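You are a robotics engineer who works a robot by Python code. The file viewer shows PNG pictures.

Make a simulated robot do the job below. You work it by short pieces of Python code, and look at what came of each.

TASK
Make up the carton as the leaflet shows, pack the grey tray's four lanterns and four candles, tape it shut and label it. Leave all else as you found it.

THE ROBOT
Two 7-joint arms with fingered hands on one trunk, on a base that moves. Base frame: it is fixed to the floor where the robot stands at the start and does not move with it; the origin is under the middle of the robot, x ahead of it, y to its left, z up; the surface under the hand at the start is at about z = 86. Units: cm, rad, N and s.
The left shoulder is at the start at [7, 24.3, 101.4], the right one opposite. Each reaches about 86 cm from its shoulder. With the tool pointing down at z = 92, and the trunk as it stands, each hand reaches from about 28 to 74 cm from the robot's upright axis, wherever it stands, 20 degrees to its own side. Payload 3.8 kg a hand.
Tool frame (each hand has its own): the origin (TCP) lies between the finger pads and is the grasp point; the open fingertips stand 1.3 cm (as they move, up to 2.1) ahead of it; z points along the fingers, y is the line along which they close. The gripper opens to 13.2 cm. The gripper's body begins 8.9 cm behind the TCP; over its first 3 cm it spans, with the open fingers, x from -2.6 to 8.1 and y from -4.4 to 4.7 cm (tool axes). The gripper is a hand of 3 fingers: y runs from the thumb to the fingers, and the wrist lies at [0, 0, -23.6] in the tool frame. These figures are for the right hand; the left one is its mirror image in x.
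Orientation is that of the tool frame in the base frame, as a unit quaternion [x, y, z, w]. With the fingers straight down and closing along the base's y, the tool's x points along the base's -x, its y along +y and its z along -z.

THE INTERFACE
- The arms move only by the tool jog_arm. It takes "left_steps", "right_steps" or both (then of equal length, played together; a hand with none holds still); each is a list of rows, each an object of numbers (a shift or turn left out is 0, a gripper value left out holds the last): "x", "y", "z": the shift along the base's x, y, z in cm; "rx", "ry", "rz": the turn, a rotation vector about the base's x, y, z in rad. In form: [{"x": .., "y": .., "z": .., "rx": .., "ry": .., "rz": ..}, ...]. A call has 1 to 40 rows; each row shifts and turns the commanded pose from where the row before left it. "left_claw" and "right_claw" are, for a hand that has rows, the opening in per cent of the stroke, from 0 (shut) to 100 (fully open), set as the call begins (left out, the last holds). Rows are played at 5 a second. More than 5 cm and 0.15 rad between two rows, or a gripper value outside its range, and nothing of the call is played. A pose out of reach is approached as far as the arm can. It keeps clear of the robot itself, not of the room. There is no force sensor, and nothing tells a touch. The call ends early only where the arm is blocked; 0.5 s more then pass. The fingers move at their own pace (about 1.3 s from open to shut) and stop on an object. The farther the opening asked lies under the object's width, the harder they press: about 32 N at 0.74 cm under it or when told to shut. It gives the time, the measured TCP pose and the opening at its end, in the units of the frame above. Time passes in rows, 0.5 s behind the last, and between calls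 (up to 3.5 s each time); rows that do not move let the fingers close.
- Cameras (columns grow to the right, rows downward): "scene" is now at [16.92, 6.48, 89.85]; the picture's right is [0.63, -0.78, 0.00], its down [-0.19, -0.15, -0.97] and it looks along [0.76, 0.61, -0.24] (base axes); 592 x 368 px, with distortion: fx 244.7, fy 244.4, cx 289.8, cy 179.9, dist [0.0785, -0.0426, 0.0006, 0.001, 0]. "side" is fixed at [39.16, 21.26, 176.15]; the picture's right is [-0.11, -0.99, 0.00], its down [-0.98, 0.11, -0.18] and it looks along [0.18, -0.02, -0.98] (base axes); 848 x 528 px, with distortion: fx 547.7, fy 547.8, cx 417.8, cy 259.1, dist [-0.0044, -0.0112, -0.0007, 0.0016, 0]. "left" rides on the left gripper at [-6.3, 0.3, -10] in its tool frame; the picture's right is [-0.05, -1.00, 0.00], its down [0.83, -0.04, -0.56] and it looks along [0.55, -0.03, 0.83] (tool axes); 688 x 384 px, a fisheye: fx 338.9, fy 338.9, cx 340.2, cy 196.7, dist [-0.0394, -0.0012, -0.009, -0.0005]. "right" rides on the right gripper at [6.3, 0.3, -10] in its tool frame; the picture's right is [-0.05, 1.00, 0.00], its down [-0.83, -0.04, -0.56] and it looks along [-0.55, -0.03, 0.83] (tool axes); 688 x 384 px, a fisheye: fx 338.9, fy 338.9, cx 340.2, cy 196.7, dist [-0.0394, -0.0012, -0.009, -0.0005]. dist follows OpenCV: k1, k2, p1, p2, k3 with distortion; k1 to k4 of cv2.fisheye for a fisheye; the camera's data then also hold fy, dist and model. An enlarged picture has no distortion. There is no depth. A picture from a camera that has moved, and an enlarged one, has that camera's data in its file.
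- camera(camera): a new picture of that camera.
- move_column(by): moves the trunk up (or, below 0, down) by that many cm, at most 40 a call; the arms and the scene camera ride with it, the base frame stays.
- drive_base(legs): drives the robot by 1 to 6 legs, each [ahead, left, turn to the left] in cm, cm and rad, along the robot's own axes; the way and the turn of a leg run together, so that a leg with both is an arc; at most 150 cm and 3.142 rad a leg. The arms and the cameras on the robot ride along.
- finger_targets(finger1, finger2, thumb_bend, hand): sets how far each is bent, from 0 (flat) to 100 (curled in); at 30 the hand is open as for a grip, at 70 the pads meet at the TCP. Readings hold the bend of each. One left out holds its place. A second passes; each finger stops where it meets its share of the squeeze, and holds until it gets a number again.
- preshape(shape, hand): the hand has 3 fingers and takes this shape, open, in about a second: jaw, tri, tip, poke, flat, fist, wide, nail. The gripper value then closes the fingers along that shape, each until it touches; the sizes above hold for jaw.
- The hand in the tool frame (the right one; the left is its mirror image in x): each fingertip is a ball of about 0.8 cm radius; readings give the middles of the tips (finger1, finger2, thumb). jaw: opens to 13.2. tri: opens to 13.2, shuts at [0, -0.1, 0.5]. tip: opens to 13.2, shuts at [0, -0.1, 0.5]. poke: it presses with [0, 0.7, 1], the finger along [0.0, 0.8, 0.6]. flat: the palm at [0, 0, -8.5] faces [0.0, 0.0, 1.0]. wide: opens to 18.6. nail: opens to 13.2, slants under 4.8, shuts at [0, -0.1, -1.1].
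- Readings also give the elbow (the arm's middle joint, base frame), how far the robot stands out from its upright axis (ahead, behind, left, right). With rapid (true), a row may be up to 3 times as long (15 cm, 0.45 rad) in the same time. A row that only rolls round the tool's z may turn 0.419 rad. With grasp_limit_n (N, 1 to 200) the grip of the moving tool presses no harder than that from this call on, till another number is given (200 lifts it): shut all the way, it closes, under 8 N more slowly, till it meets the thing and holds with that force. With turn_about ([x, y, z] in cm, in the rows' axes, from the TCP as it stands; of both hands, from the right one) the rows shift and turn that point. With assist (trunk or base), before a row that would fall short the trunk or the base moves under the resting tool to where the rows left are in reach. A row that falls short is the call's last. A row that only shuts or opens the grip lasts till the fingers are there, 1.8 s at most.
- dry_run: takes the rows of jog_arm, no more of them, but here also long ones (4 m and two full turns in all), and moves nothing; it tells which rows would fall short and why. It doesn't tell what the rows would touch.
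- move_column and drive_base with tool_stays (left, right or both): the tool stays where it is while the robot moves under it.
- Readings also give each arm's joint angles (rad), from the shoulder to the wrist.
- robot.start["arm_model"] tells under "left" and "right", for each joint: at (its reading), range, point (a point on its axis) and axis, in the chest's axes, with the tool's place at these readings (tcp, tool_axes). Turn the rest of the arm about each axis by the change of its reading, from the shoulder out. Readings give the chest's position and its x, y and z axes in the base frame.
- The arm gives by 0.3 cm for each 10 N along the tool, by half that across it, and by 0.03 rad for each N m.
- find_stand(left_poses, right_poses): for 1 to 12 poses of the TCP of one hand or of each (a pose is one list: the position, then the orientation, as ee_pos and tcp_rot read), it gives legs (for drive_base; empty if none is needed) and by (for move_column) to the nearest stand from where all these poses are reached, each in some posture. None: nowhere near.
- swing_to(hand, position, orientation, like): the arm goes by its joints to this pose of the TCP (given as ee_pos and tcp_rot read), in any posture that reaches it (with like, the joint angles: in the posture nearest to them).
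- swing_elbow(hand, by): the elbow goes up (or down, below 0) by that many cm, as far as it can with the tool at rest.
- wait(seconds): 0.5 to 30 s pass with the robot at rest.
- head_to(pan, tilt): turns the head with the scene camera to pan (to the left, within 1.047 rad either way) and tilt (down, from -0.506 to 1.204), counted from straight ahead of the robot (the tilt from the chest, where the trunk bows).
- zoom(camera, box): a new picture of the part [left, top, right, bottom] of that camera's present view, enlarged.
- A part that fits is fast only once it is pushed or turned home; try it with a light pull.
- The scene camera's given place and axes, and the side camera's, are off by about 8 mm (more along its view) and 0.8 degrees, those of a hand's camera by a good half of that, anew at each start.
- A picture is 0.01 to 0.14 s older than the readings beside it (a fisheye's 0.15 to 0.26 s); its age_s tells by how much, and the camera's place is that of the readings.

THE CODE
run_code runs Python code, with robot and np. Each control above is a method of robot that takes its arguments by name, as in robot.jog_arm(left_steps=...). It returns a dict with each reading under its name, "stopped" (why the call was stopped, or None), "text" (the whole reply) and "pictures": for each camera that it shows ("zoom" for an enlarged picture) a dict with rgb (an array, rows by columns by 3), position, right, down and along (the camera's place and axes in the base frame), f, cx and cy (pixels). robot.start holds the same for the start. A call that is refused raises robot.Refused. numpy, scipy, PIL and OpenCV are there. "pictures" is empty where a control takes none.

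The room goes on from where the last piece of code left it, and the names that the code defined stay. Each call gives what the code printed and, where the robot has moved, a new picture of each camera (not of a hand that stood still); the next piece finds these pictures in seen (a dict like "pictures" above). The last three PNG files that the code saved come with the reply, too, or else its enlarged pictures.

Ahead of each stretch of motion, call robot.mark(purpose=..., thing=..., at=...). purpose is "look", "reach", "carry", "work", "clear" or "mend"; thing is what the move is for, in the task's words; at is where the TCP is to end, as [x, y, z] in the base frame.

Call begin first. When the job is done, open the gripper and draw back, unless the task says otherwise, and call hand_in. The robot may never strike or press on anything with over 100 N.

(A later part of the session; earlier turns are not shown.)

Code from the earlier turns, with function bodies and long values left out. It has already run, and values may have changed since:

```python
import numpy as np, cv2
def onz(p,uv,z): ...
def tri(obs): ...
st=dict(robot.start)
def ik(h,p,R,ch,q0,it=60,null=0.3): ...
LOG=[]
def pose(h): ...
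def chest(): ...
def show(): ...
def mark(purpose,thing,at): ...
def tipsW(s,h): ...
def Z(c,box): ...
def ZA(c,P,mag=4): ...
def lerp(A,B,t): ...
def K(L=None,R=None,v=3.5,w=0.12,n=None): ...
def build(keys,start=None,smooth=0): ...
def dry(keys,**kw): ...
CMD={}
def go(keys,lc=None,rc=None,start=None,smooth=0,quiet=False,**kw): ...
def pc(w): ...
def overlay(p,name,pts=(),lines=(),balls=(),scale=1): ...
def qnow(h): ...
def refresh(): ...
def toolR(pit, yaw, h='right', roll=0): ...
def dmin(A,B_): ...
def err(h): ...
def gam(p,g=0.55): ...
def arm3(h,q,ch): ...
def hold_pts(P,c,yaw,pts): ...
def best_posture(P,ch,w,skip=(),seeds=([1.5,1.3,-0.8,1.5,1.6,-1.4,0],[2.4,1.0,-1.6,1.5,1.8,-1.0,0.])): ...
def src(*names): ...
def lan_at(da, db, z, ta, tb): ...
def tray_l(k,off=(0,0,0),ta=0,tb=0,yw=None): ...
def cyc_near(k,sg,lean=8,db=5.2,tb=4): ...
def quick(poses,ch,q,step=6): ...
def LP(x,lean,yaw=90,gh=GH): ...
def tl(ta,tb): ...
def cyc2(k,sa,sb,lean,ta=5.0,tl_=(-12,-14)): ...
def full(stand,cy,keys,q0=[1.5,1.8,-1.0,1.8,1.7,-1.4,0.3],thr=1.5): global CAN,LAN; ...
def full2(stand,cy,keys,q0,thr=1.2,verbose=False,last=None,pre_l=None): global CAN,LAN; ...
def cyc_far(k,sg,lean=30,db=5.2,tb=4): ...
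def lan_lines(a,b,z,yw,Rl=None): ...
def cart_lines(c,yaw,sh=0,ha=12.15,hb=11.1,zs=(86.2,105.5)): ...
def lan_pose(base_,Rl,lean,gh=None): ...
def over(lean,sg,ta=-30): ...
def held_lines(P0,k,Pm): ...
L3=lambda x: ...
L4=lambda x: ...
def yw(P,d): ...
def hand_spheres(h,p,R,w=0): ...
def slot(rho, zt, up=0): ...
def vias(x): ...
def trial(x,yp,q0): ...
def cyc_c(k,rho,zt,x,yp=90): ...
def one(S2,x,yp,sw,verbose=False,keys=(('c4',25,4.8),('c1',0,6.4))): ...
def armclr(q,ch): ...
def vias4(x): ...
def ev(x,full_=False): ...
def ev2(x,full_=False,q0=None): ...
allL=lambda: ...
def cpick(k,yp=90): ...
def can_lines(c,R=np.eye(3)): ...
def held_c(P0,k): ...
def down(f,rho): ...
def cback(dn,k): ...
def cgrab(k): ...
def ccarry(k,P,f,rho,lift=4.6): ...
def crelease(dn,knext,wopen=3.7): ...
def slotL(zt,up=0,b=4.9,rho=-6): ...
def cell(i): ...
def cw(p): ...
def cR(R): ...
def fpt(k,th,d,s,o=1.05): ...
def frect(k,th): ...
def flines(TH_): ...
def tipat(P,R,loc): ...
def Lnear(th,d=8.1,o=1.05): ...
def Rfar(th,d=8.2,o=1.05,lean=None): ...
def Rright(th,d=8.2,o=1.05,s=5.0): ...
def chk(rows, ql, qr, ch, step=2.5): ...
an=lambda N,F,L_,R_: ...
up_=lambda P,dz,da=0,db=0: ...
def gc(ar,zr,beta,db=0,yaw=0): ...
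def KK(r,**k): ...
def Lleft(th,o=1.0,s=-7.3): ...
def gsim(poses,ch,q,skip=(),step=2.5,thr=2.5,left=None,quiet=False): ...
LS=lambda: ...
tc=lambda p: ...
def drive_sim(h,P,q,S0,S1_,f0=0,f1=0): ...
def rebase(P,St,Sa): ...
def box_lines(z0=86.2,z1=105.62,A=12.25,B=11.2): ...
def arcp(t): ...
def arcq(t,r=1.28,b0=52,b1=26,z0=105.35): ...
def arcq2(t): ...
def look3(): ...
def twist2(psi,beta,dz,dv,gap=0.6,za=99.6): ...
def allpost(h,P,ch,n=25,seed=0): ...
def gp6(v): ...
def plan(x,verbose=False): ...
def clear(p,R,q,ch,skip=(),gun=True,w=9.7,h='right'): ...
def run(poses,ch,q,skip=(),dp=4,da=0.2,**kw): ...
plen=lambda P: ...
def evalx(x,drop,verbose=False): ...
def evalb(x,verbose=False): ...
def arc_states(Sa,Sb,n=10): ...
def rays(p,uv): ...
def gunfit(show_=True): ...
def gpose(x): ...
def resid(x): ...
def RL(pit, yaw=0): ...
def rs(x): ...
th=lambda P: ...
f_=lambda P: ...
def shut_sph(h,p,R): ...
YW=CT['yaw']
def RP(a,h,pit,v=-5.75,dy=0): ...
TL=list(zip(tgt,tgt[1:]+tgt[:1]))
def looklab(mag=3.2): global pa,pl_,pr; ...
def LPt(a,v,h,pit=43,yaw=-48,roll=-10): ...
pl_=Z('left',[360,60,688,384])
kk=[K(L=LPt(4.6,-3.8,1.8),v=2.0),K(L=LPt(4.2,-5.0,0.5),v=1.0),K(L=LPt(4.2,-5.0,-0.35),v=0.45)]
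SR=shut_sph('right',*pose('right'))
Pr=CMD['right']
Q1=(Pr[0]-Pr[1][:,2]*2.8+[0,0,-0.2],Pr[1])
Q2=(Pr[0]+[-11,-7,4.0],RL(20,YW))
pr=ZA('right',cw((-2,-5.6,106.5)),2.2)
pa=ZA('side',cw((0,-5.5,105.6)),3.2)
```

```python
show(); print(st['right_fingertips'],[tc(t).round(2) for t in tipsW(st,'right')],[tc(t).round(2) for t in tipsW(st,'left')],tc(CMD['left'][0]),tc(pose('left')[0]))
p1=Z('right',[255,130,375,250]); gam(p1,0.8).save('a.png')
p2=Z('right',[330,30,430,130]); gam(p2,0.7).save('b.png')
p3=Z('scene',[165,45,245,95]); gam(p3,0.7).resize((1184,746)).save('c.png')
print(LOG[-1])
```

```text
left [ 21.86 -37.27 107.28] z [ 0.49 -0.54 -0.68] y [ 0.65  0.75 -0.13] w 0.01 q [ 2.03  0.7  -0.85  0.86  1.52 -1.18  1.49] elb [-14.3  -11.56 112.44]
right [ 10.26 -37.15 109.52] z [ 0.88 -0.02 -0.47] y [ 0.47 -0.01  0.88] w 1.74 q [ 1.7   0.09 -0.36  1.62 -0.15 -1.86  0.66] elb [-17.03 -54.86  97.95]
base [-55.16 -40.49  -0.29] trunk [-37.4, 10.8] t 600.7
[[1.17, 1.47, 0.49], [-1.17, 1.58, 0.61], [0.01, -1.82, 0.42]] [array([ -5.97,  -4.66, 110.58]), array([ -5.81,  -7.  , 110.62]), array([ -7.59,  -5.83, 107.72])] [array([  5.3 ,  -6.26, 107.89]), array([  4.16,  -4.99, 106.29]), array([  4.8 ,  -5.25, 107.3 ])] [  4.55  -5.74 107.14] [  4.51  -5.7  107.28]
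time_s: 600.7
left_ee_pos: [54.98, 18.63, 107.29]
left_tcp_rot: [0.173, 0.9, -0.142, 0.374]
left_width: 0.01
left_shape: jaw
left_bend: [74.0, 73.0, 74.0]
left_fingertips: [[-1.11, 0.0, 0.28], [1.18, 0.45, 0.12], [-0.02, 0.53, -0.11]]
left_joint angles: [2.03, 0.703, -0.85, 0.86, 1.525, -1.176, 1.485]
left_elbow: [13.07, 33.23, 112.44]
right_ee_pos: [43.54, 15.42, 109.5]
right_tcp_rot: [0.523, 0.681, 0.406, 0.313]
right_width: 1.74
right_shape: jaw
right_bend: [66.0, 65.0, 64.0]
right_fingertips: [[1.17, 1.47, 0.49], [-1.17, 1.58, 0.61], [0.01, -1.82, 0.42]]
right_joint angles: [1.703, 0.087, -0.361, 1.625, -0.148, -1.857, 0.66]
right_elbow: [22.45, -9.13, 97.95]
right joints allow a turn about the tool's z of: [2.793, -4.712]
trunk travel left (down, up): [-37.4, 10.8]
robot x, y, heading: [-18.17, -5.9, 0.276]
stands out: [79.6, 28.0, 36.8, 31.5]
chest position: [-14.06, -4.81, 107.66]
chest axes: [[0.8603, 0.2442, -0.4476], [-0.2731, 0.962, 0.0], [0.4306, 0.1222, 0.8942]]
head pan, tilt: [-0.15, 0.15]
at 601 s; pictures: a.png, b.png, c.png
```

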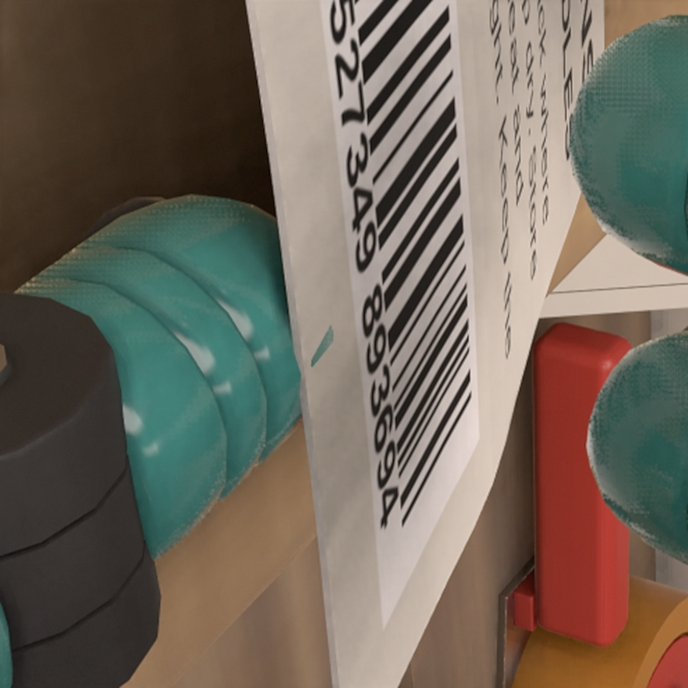

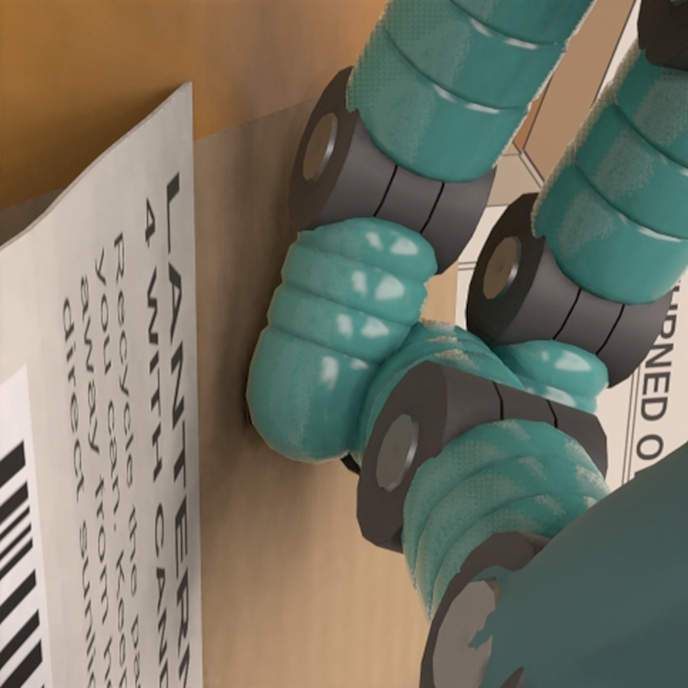

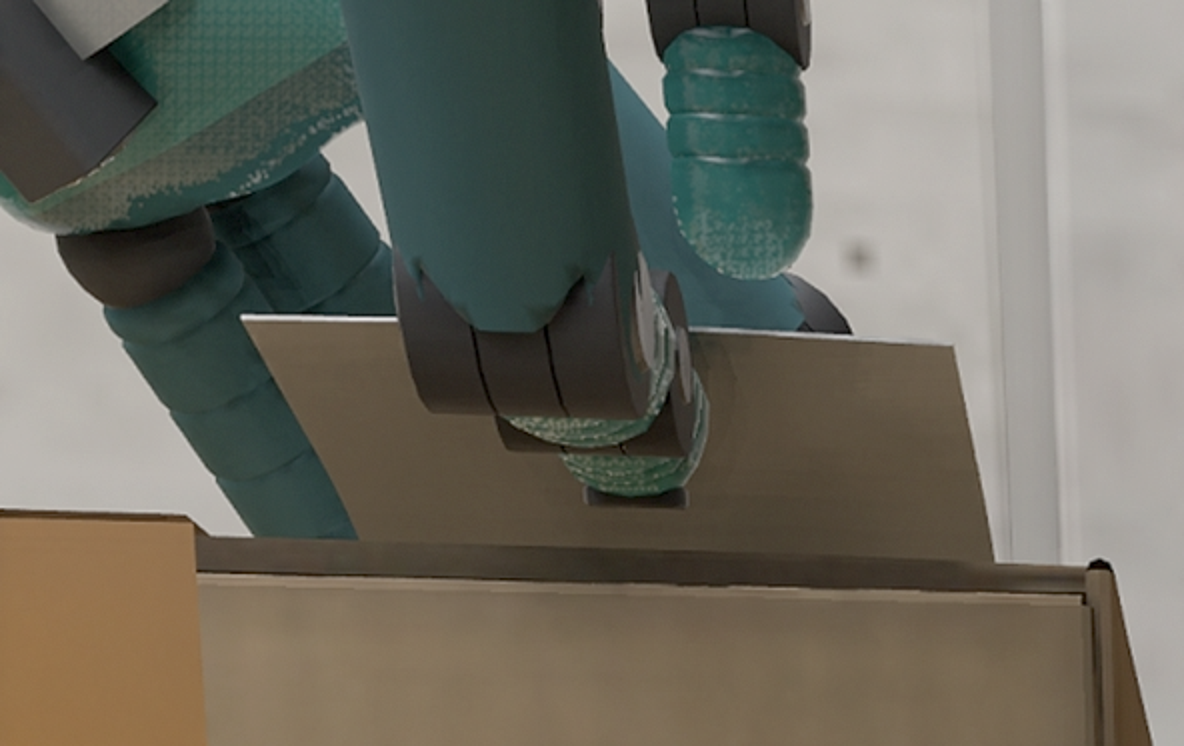

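```python
def sph_w(h,p,R,w):
    sx=1 if h=='right' else -1; S=[]; d=w/2+0.15
    for x,sg in((1.2,1),(-1.2,1),(0,-1)):
        for y,z,r_,k in((0.65,0.5,0.85,1),(1.3,-0.5,0.85,0.92),(2.1,-1.6,1.0,0.8),(2.9,-3.0,0.95,0.65),(3.7,-4.5,1.15,0.45),(3.4,-6.3,1.1,0.3),(3.1,-8,1.1,0.1)): S.append((np.array(p)+R@[x*sx,(y+d*k)*sg,z],r_,'f' if sg>0 else 'th'))
    return S+[s for s in hand_spheres(h,p,R,0) if s[2] not in('f','tip')]
def RT_(a,hc,pit,v=-5.75,dy=0):   # pose that puts the right thumb ball centre at carton (a,v), hc over the top
    R=RL(pit,YW+dy); return (cw((a,v,105.62+hc))-R@np.array([0,-1.82,0.42]),R)
for pit,hc in((28,1.3),(28,1.6),(32,1.2),(35,1.1)):
    P=RT_(-4.85,hc,pit); q,e,m=ik('right',*P,chest(),qnow('right'),it=30,null=0); S=sph_w('right',*P,1.7)
    print(pit,hc,tc(P[0]).round(2),'low',round(min(s[0][2]-s[1] for s in S[15:] if tc(s[0])[0]>-13.5)-105.62,2),'m %.2f'%m)
P=RT_(-4.85,1.4,29); q=ik('right',*P,chest(),qnow('right'),it=30,null=0)[0]; SR=sph_w('right',*P,1.7)+arm3('right',q,chest())
for a_,v_ in((3.0,-4.0),(1.2,-3.2),(0,-3.2)):
  o=[]
  for pit in(28,35,42,50):
    for yaw in(-45,-55,-65,-75):
        for roll in(0,-20,-35):
            Rl=toolR(pit,yaw,'left',roll); tip=np.array([1.21,0.47,0.13]); p=cw((a_,v_,106.47))-Rl@tip
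            ql,e,m=ik('left',p,Rl,chest(),qnow('left'),it=20,null=0); S=shut_sph('left',p,Rl)
            low=min(s[0][2]-s[1] for s in S[2:7]+S[9:14]+S[16:])-105.62
            if e<0.1 and low>0.25: o.append((pit,yaw,roll,dmin(S+arm3('left',ql,chest()),SR),round(float(ql[3]),2),round(float(low),1)))
  print(a_,v_,sorted([x for x in o if x[4]>0.68],key=lambda x:-x[3][0])[:4])
```

```text
28 1.3 [ -4.37  -5.75 108.72] low 0.29 m 0.25
28 1.6 [ -4.37  -5.75 109.02] low 0.59 m 0.25
32 1.2 [ -4.24  -5.75 108.59] low 0.35 m 0.22
35 1.1 [ -4.15  -5.75 108.45] low 0.37 m 0.19
3.0 -4.0 [(50, -45, -35, (2.1, 'palm', 'f'), 0.78, 0.6), (42, -45, -35, (1.8, 'th', 'f'), 1.01, 0.3), (42, -55, -35, (1.8, 'th', 'f'), 0.82, 0.3), (50, -45, -20, (1.5, 'th', 'f'), 0.8, 0.8)]
1.2 -3.2 [(28, -75, 0, (0.9, 'th', 'f'), 0.74, 0.7), (50, -45, -35, (0.9, 'th', 'f'), 0.95, 0.6), (50, -55, -35, (0.7, 'th', 'f'), 0.79, 0.6), (42, -65, -35, (0.5, 'th', 'f'), 0.75, 0.3)]
0 -3.2 [(28, -75, 0, (0.5, 'th', 'f'), 0.86, 0.7), (28, -65, 0, (0.2, 'th', 'f'), 1.13, 0.7), (35, -75, 0, (0.2, 'th', 'f'), 0.78, 0.9), (28, -55, 0, (-0.0, 'th', 'f'), 1.32, 0.7)]
at 601 s; pictures: none, as the robot has not moved
```

```python
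for t in LOG[-4:]:
    print([l for l in t.splitlines() if l.split(':')[0] in('time_s','right_width','right_bend','right_fingertips','left_ee_pos','right_ee_pos','left_fingertips','left_bend','chest position')])
s_=1.4
for n,obs in dict(farR=[(pa,(680,227)),(pr,(578,610))],nearL=[(pa,(574,662)),(pr,(328,397))]).items():
    P,e=tri([(c,np.array(u)/s_) for c,u in obs]); print(n,tc(P).round(2),e)
print(tc(onz(pa,np.array((680,227))/s_,105.65)),tc(onz(pr,np.array((574,229))/s_,105.65)),tc(onz(pa,np.array((831,565))/s_,108.6)))
```

```text
['time_s: 596.1', 'left_ee_pos: [54.13, 26.22, 110.5]', 'left_bend: [74.0, 72.0, 74.0]', 'left_fingertips: [[-1.11, 0.0, 0.28], [1.21, 0.47, 0.13], [-0.02, 0.53, -0.11]]', 'right_ee_pos: [46.07, 16.07, 108.37]', 'right_width: 0.0', 'right_bend: [71.0, 71.0, 71.0]', 'right_fingertips: [[1.21, 0.56, 0.54], [-1.24, 0.58, 0.56], [-0.05, -0.73, 0.32]]', 'chest position: [-13.93, -4.76, 107.23]']
['time_s: 598.1', 'left_ee_pos: [54.99, 18.54, 107.42]', 'left_bend: [74.0, 72.0, 74.0]', 'left_fingertips: [[-1.11, 0.0, 0.28], [1.21, 0.47, 0.13], [-0.02, 0.53, -0.11]]', 'right_ee_pos: [46.06, 16.08, 108.41]', 'right_width: 0.0', 'right_bend: [71.0, 71.0, 71.0]', 'right_fingertips: [[1.21, 0.56, 0.54], [-1.24, 0.54, 0.59], [-0.05, -0.73, 0.32]]', 'chest position: [-14.06, -4.81, 107.66]']
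['time_s: 599.4', 'left_ee_pos: [54.98, 18.54, 107.42]', 'left_bend: [74.0, 72.0, 74.0]', 'left_fingertips: [[-1.11, 0.0, 0.28], [1.21, 0.47, 0.13], [-0.02, 0.53, -0.11]]', 'right_ee_pos: [46.18, 16.22, 108.62]', 'right_width: 1.64', 'right_bend: [66.0, 65.0, 64.0]', 'right_fingertips: [[1.17, 1.47, 0.49], [-1.17, 1.58, 0.61], [0.01, -1.82, 0.42]]', 'chest position: [-14.07, -4.81, 107.67]']
['time_s: 600.7', 'left_ee_pos: [54.98, 18.63, 107.29]', 'left_bend: [74.0, 73.0, 74.0]', 'left_fingertips: [[-1.11, 0.0, 0.28], [1.18, 0.45, 0.12], [-0.02, 0.53, -0.11]]', 'right_ee_pos: [43.54, 15.42, 109.5]', 'right_width: 1.74', 'right_bend: [66.0, 65.0, 64.0]', 'right_fingertips: [[1.17, 1.47, 0.49], [-1.17, 1.58, 0.61], [0.01, -1.82, 0.42]]', 'chest position: [-14.06, -4.81, 107.66]']
farR [  3.16  -9.28 105.44] [0.17, 0.17]
nearL [ -7.88  -1.84 108.43] [0.09, 0.09]
[  3.05  -9.41 105.65] [  2.89  -1.91 105.65] [ -7.91  -9.37 108.6 ]
at 601 s; pictures: none, as the robot has not moved
```

```python
Pn=pose('right'); tb=tc(Pn[0]+Pn[1]@[0,-1.82,0.42]); print(tb)
Pt=RT_(tb[0]+2.55,1.6,29,tb[1]+0.02)
mark('mend','label',Pt[0])
go([K(L=LPt(4.2,-5.0,1.3),v=0.9),K(R=Pt,v=0.7)],start={'left':CMD['left']}); refresh()
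pr=ZA('right',cw((0,-5.6,106.5)),2.2); overlay(pr,'c.png',lines=TL,scale=1.4)
pa=ZA('side',cw((0,-5.5,105.6)),3.2); overlay(pa,'a.png',lines=TL,scale=1.4); print(err('left'),err('right'))
```

```text
[ -7.59  -5.84 107.72]
left err [0.01 0.04 0.09] 0.1 deg
right err [-0.02  0.04 -0.09] 0.2 deg
settled left [ 0.05 -0.02  0.14]
settled right [0.17 0.19 0.05]
[0.06 0.02 0.23] [ 0.15  0.23 -0.04]
at 603 s; pictures: scene, right, left, side, c.png, a.png
```

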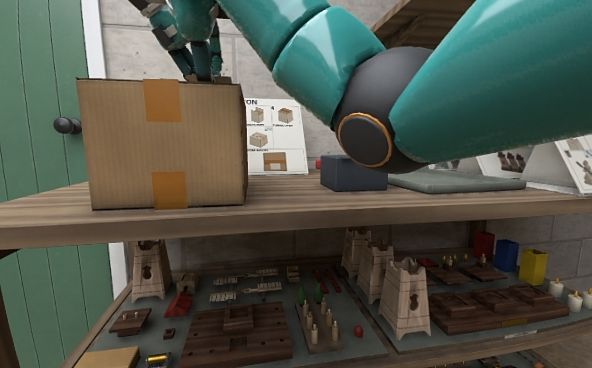

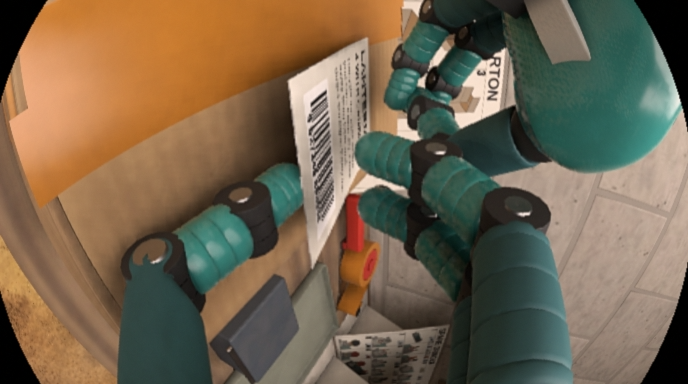

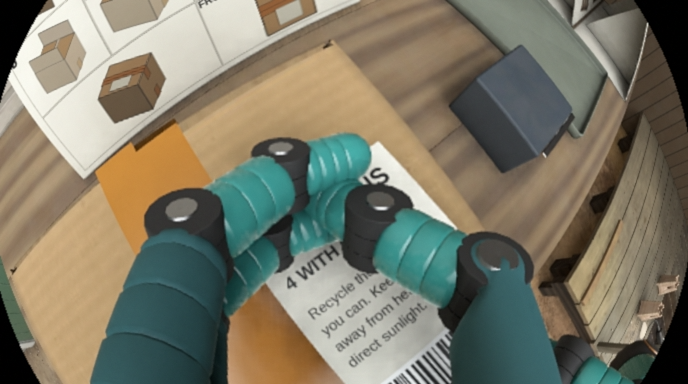

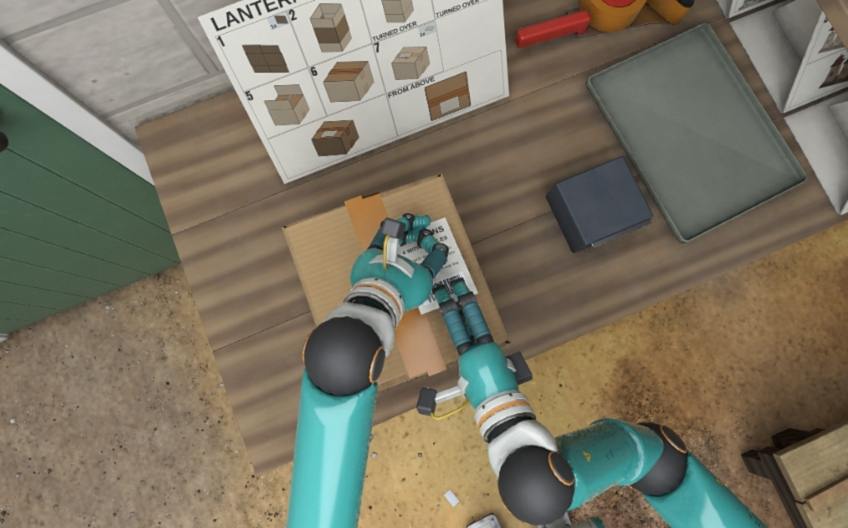

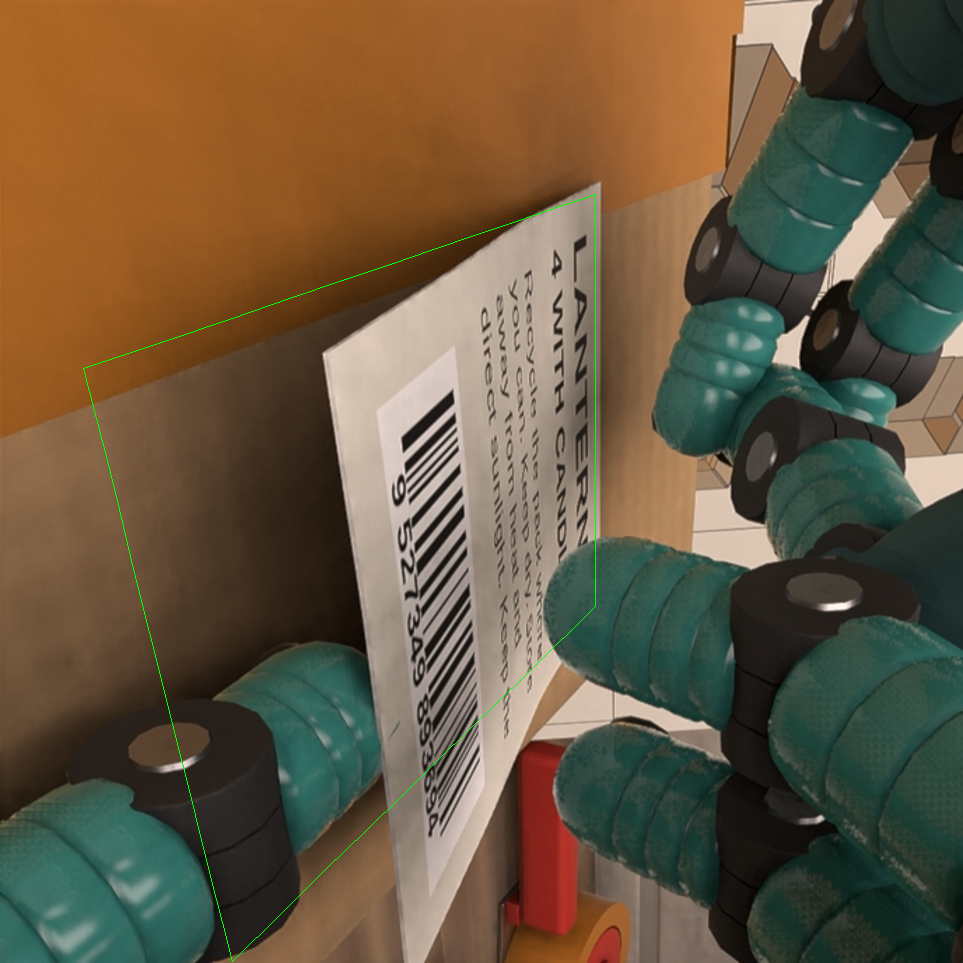

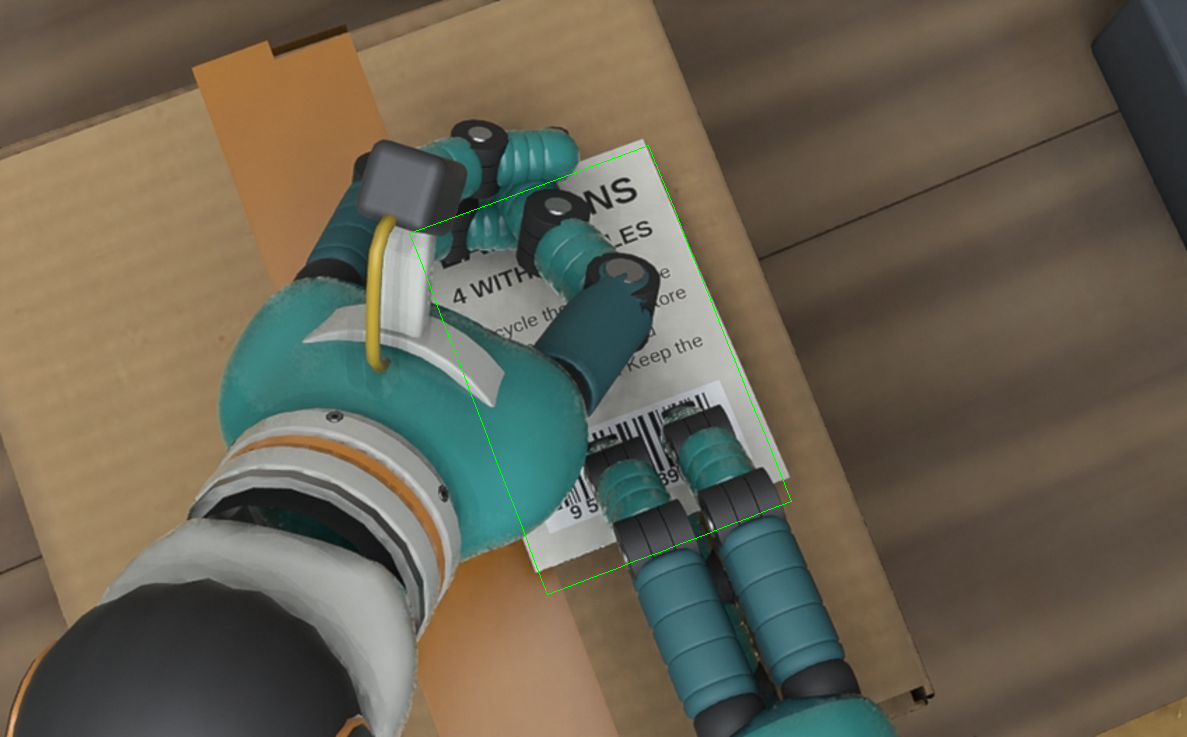

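```python
kk=[K(L=LPt(3.8,-5.3,0.2),v=0.7),K(L=LPt(3.8,-5.3,-0.9),v=0.4)]
SR=sph_w('right',*pose('right'),1.7); print([dmin(shut_sph('left',*k['left']),SR) for k in kk])
mark('work','press the label down',kk[-1]['left'][0])
go(kk,start={'left':CMD['left']}); refresh(); print('left err',err('left'),st['left_fingertips'],st['left_bend'],[tc(t).round(2) for t in tipsW(st,'left')])
pr=ZA('right',cw((0,-5.6,106.5)),2.2); overlay(pr,'c.png',lines=TL,scale=1.4)
pa=ZA('side',cw((0,-5.5,105.6)),3.2); overlay(pa,'a.png',lines=TL,scale=1.4)
```

```text
[(0.7, 'th', 'f'), (0.4, 'th', 'f')]
left err [0.15 0.06 0.79] 0.7 deg
settled right [ 0.06 -0.13  0.28]
left err [0.05 0.04 0.69] [[-1.11, 0.0, 0.28], [1.19, 0.39, 0.09], [-0.02, 0.53, -0.11]] [74.0, 73.0, 74.0] [array([  4.98,  -6.55, 107.9 ]), array([  3.8 ,  -5.31, 106.31]), array([  4.49,  -5.54, 107.31])]
at 605 s; pictures: scene, left, side, c.png, a.png
```

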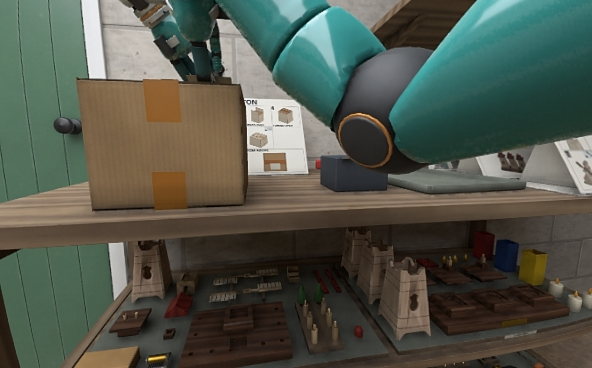

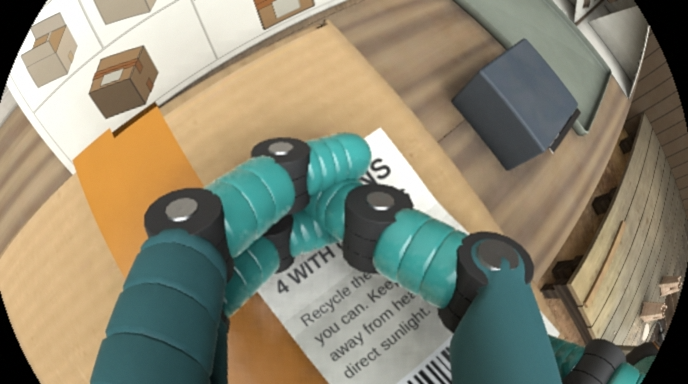

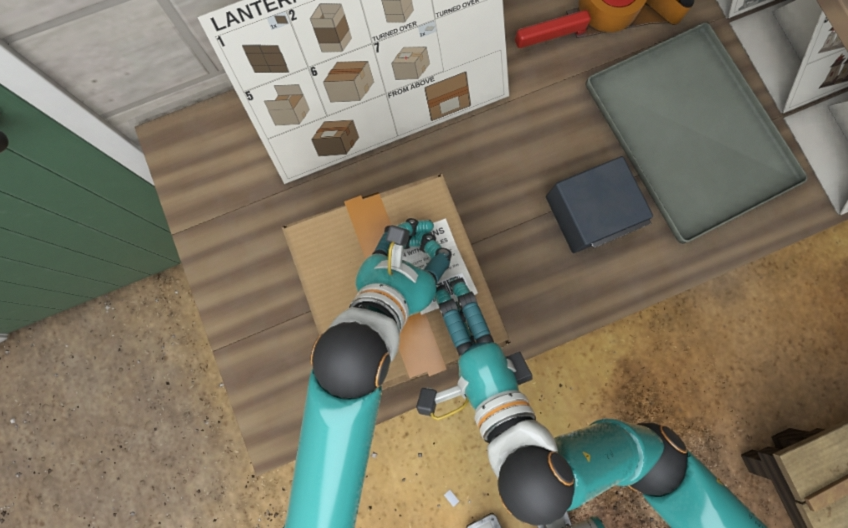

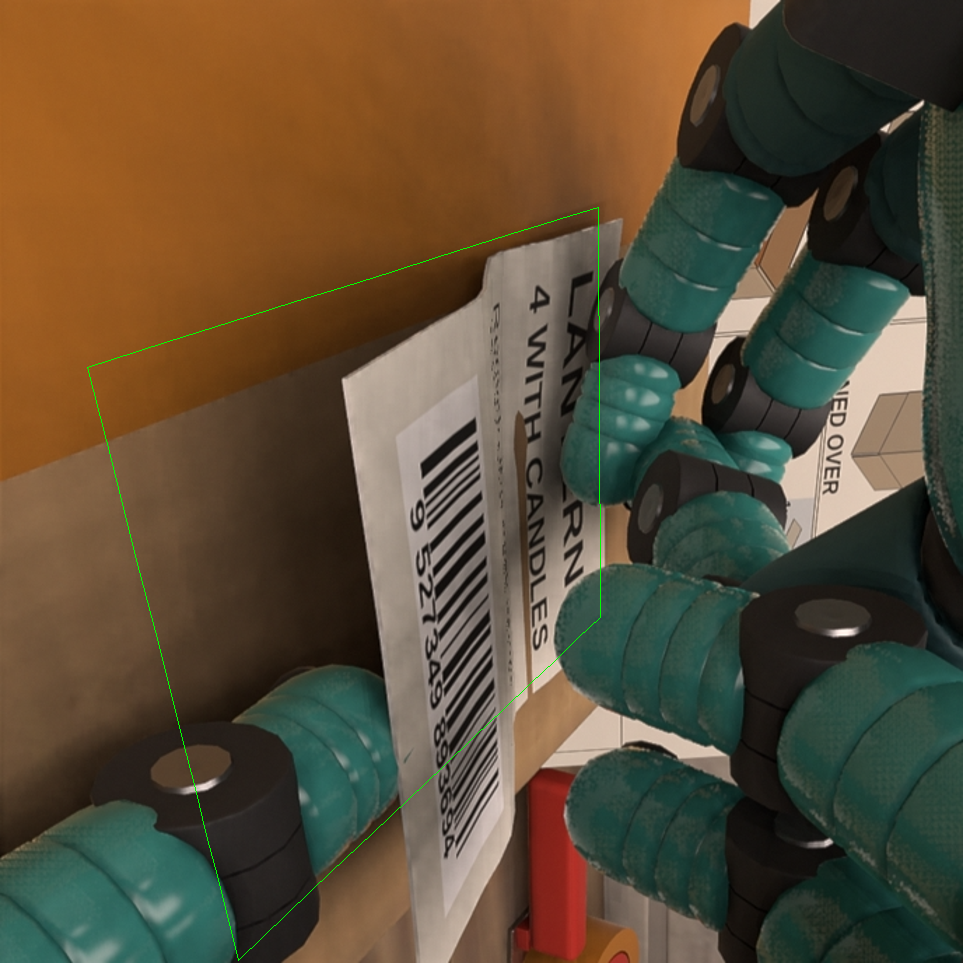

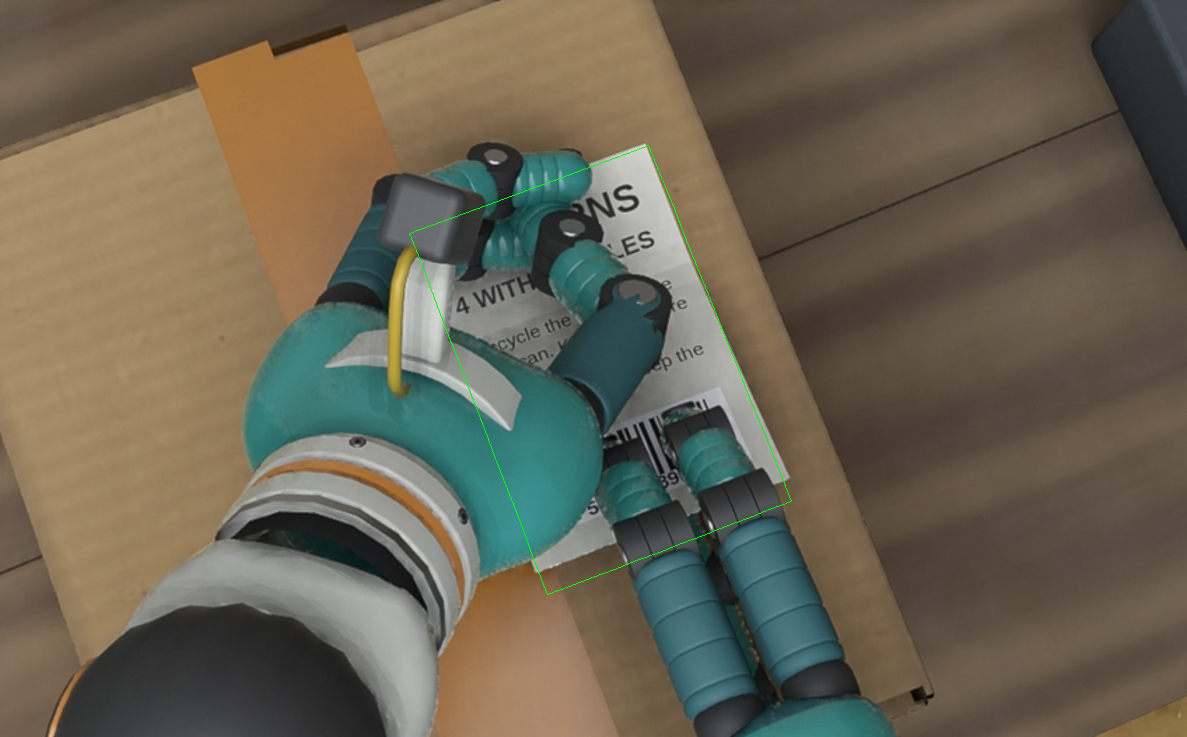

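```python
Pr=CMD['right']; Q1=(Pr[0]+[-1.2,0.03,0],Pr[1])
mark('clear','label',Q1[0])
go([K(R=Q1,v=0.4)],start=CMD.copy()); refresh()
pr=ZA('right',cw((0,-5.6,106.5)),2.2); overlay(pr,'c.png',lines=TL,scale=1.4)
pa=ZA('side',cw((0,-5.5,105.6)),3.2); overlay(pa,'a.png',lines=TL,scale=1.4); print(err('left'),err('right'),st['right_fingertips'])
```

```text
right err [ 0.09  0.17 -0.06] 0.3 deg
[-0.02 -0.05  0.66] [0.18 0.05 0.05] [[1.17, 1.47, 0.49], [-1.17, 1.58, 0.61], [0.05, -1.75, 0.57]]
at 607 s; pictures: scene, right, side, c.png, a.png
```

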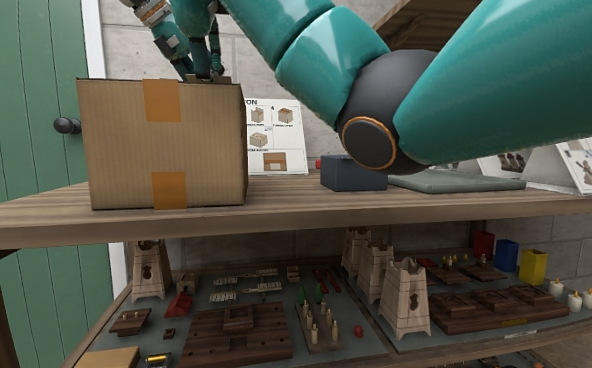

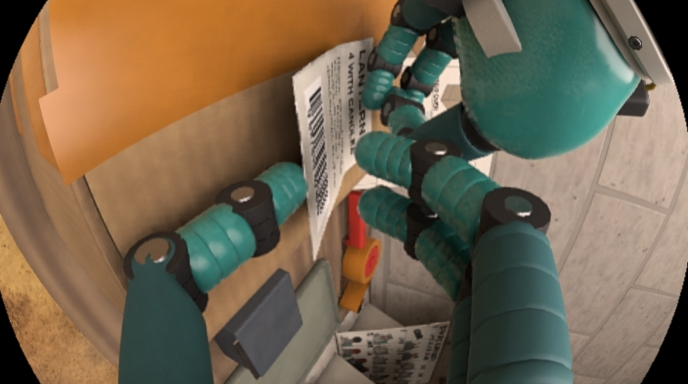

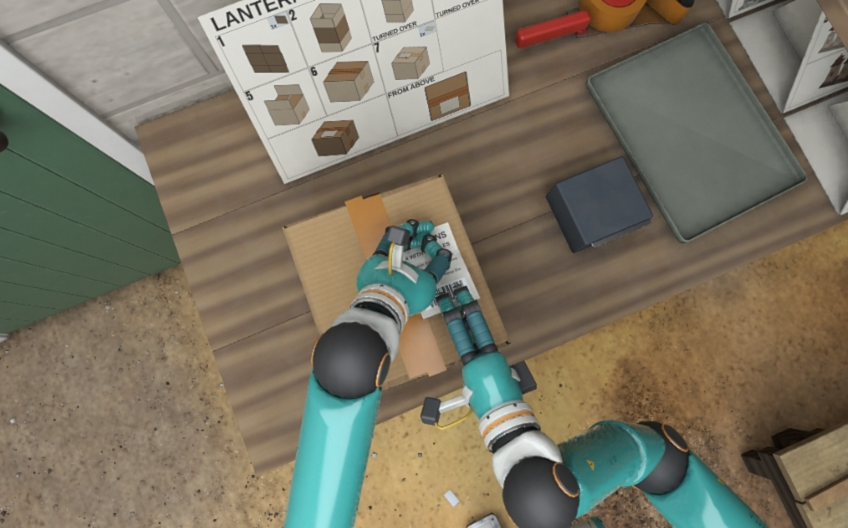

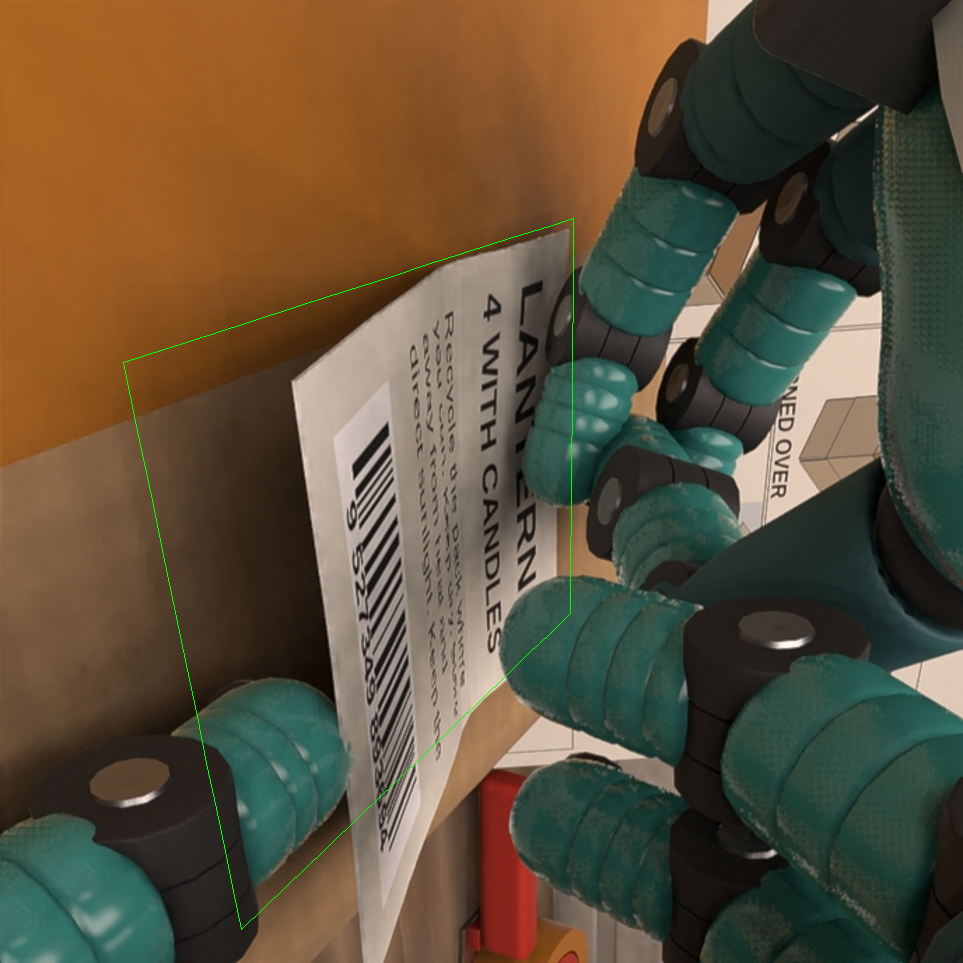

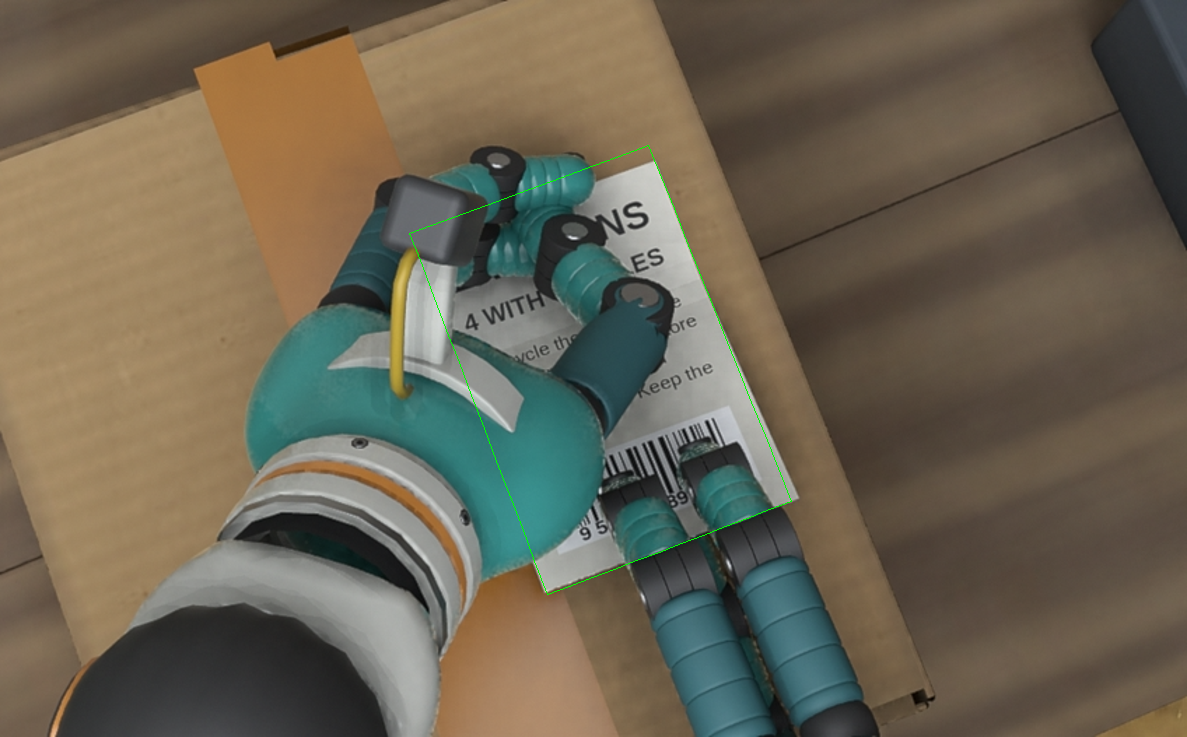

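```python
Pr=CMD['right']; Q1=(Pr[0]+[-0.9,0.02,-0.05],Pr[1])
mark('clear','label',Q1[0])
go([K(R=Q1,v=0.45)],start=CMD.copy()); refresh()
pr=ZA('right',cw((0,-5.6,106.5)),2.2); overlay(pr,'c.png',lines=TL,scale=1.4)
pa=ZA('side',cw((0,-5.5,105.6)),3.2); overlay(pa,'a.png',lines=TL,scale=1.4); print(err('left'),err('right'),st['right_fingertips'])
```

```text
right err [-0.19  0.07  0.14] 0.2 deg
settled right [ 0.23 -0.12  0.06]
[-0.05 -0.05  0.66] [ 0.04 -0.05  0.21] [[1.17, 1.47, 0.49], [-1.17, 1.58, 0.61], [0.01, -1.7, 0.41]]
at 608 s; pictures: scene, right, side, c.png, a.png
```

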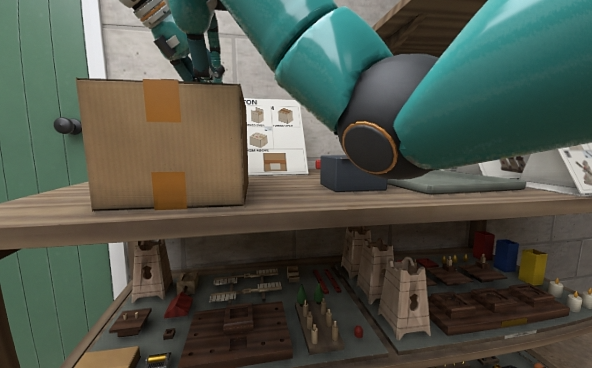

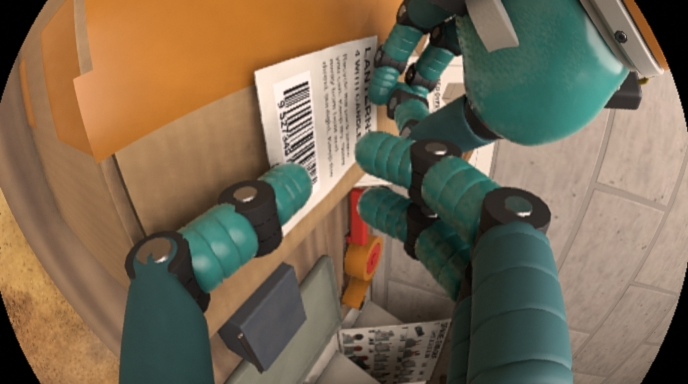

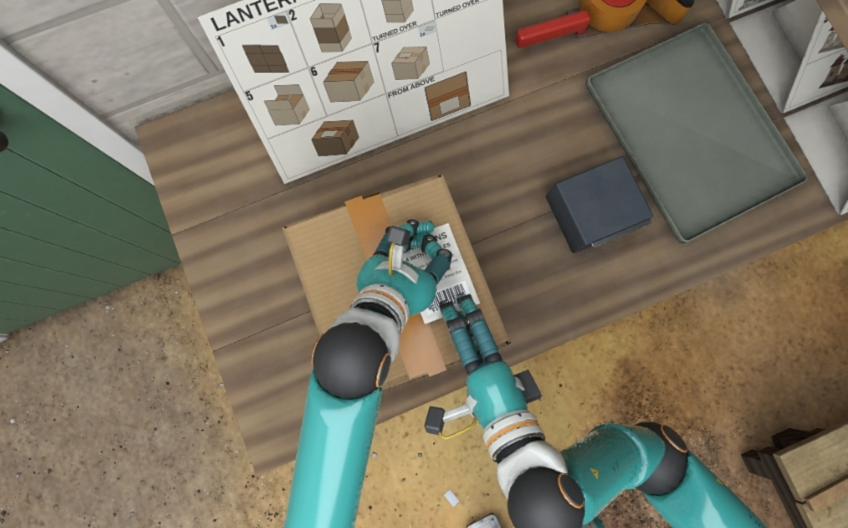

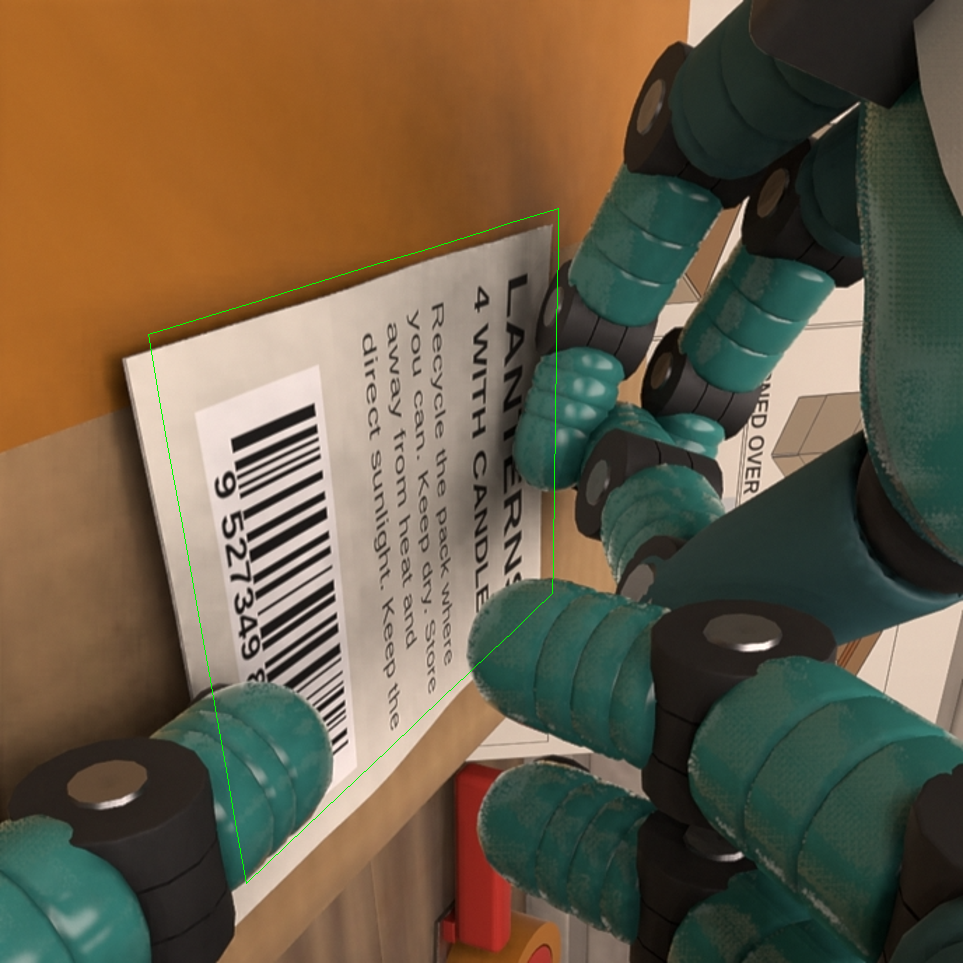

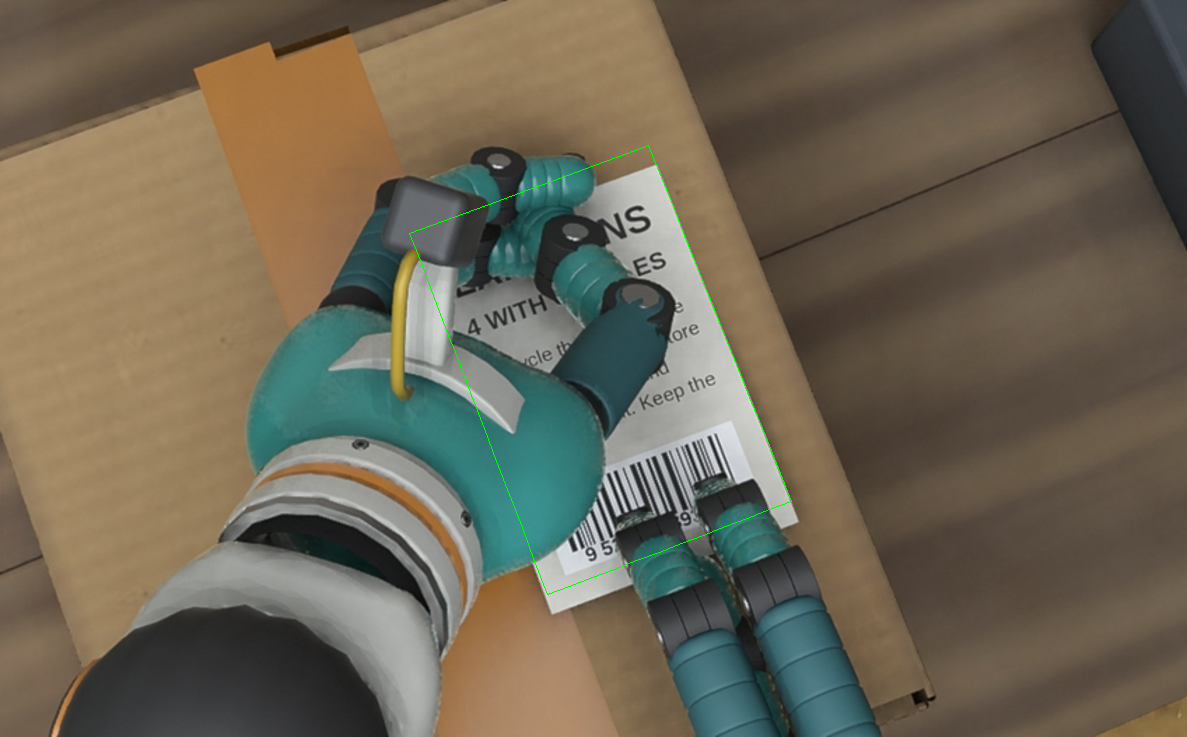

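```python
Pr=CMD['right']; Q1=(Pr[0]+[-2.5,0,1.5],Pr[1]); Q2=(np.array([-4,-56,110.]),RL(15,0))
kk=[K(R=Q1,v=1.5),K(L=LPt(3.4,-5.4,0.9),R=lerp(Q1,Q2,0.35),n=3),K(L=LPt(-4.3,-5.65,1.0),R=Q2,v=2.8),K(L=LPt(-4.8,-5.65,0.2),v=0.9),K(L=LPt(-4.8,-5.65,-0.85),v=0.4)]
seq=build(kk,start=CMD.copy()); w_=(9,); qR=qnow('right'); mm=9
for PR_,PL_ in list(zip(seq['right'],seq['left']))[2:]:
    qR,e,m=ik('right',*PR_,chest(),qR,it=5,null=0); mm=min(mm,m); w_=min(w_,dmin(shut_sph('left',*PL_),sph_w('right',*PR_,1.7)+arm3('right',qR,chest())))
print(w_,mm)
r=dry(kk,start=CMD.copy())
if 'every row is in reach' in r['text'] and w_[0]>1.5:
    mark('work','press the label down',kk[-1]['left'][0])
    go(kk,start=CMD.copy()); refresh(); print(err('left'),[tc(t).round(2) for t in tipsW(st,'left')])
    pa=ZA('side',cw((0,-5.5,105.6)),3.2); overlay(pa,'a.png',lines=TL,scale=1.4)
    pl_=Z('left',[180,30,560,300]); overlay(pl_,'b.png',lines=TL,scale=1.4)
```

```text
(3.2, 'palm', 'f') 0.0
16 rows: right hand would fall short: row 11 (row 11: joint 4, 6 at its end (1 is at the shoulder); short by 1.5 cm and 0.017 rad; another posture of the arm reaches the last pose; with assist the robot looks for a place from which the rows are in reach)
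left fingertips at the last pose, as now bent (base frame): [[47.5, 15.2, 107.4], [45.8, 16.1, 105.8], [46.7, 16.1, 106.7]]
right fingertips at the last pose, as now bent (base frame): [[35.7, -5.1, 111.3], [36.5, -7.4, 111.4], [35.1, -6.5, 108.3]]
at 608 s; pictures: scene, side
```

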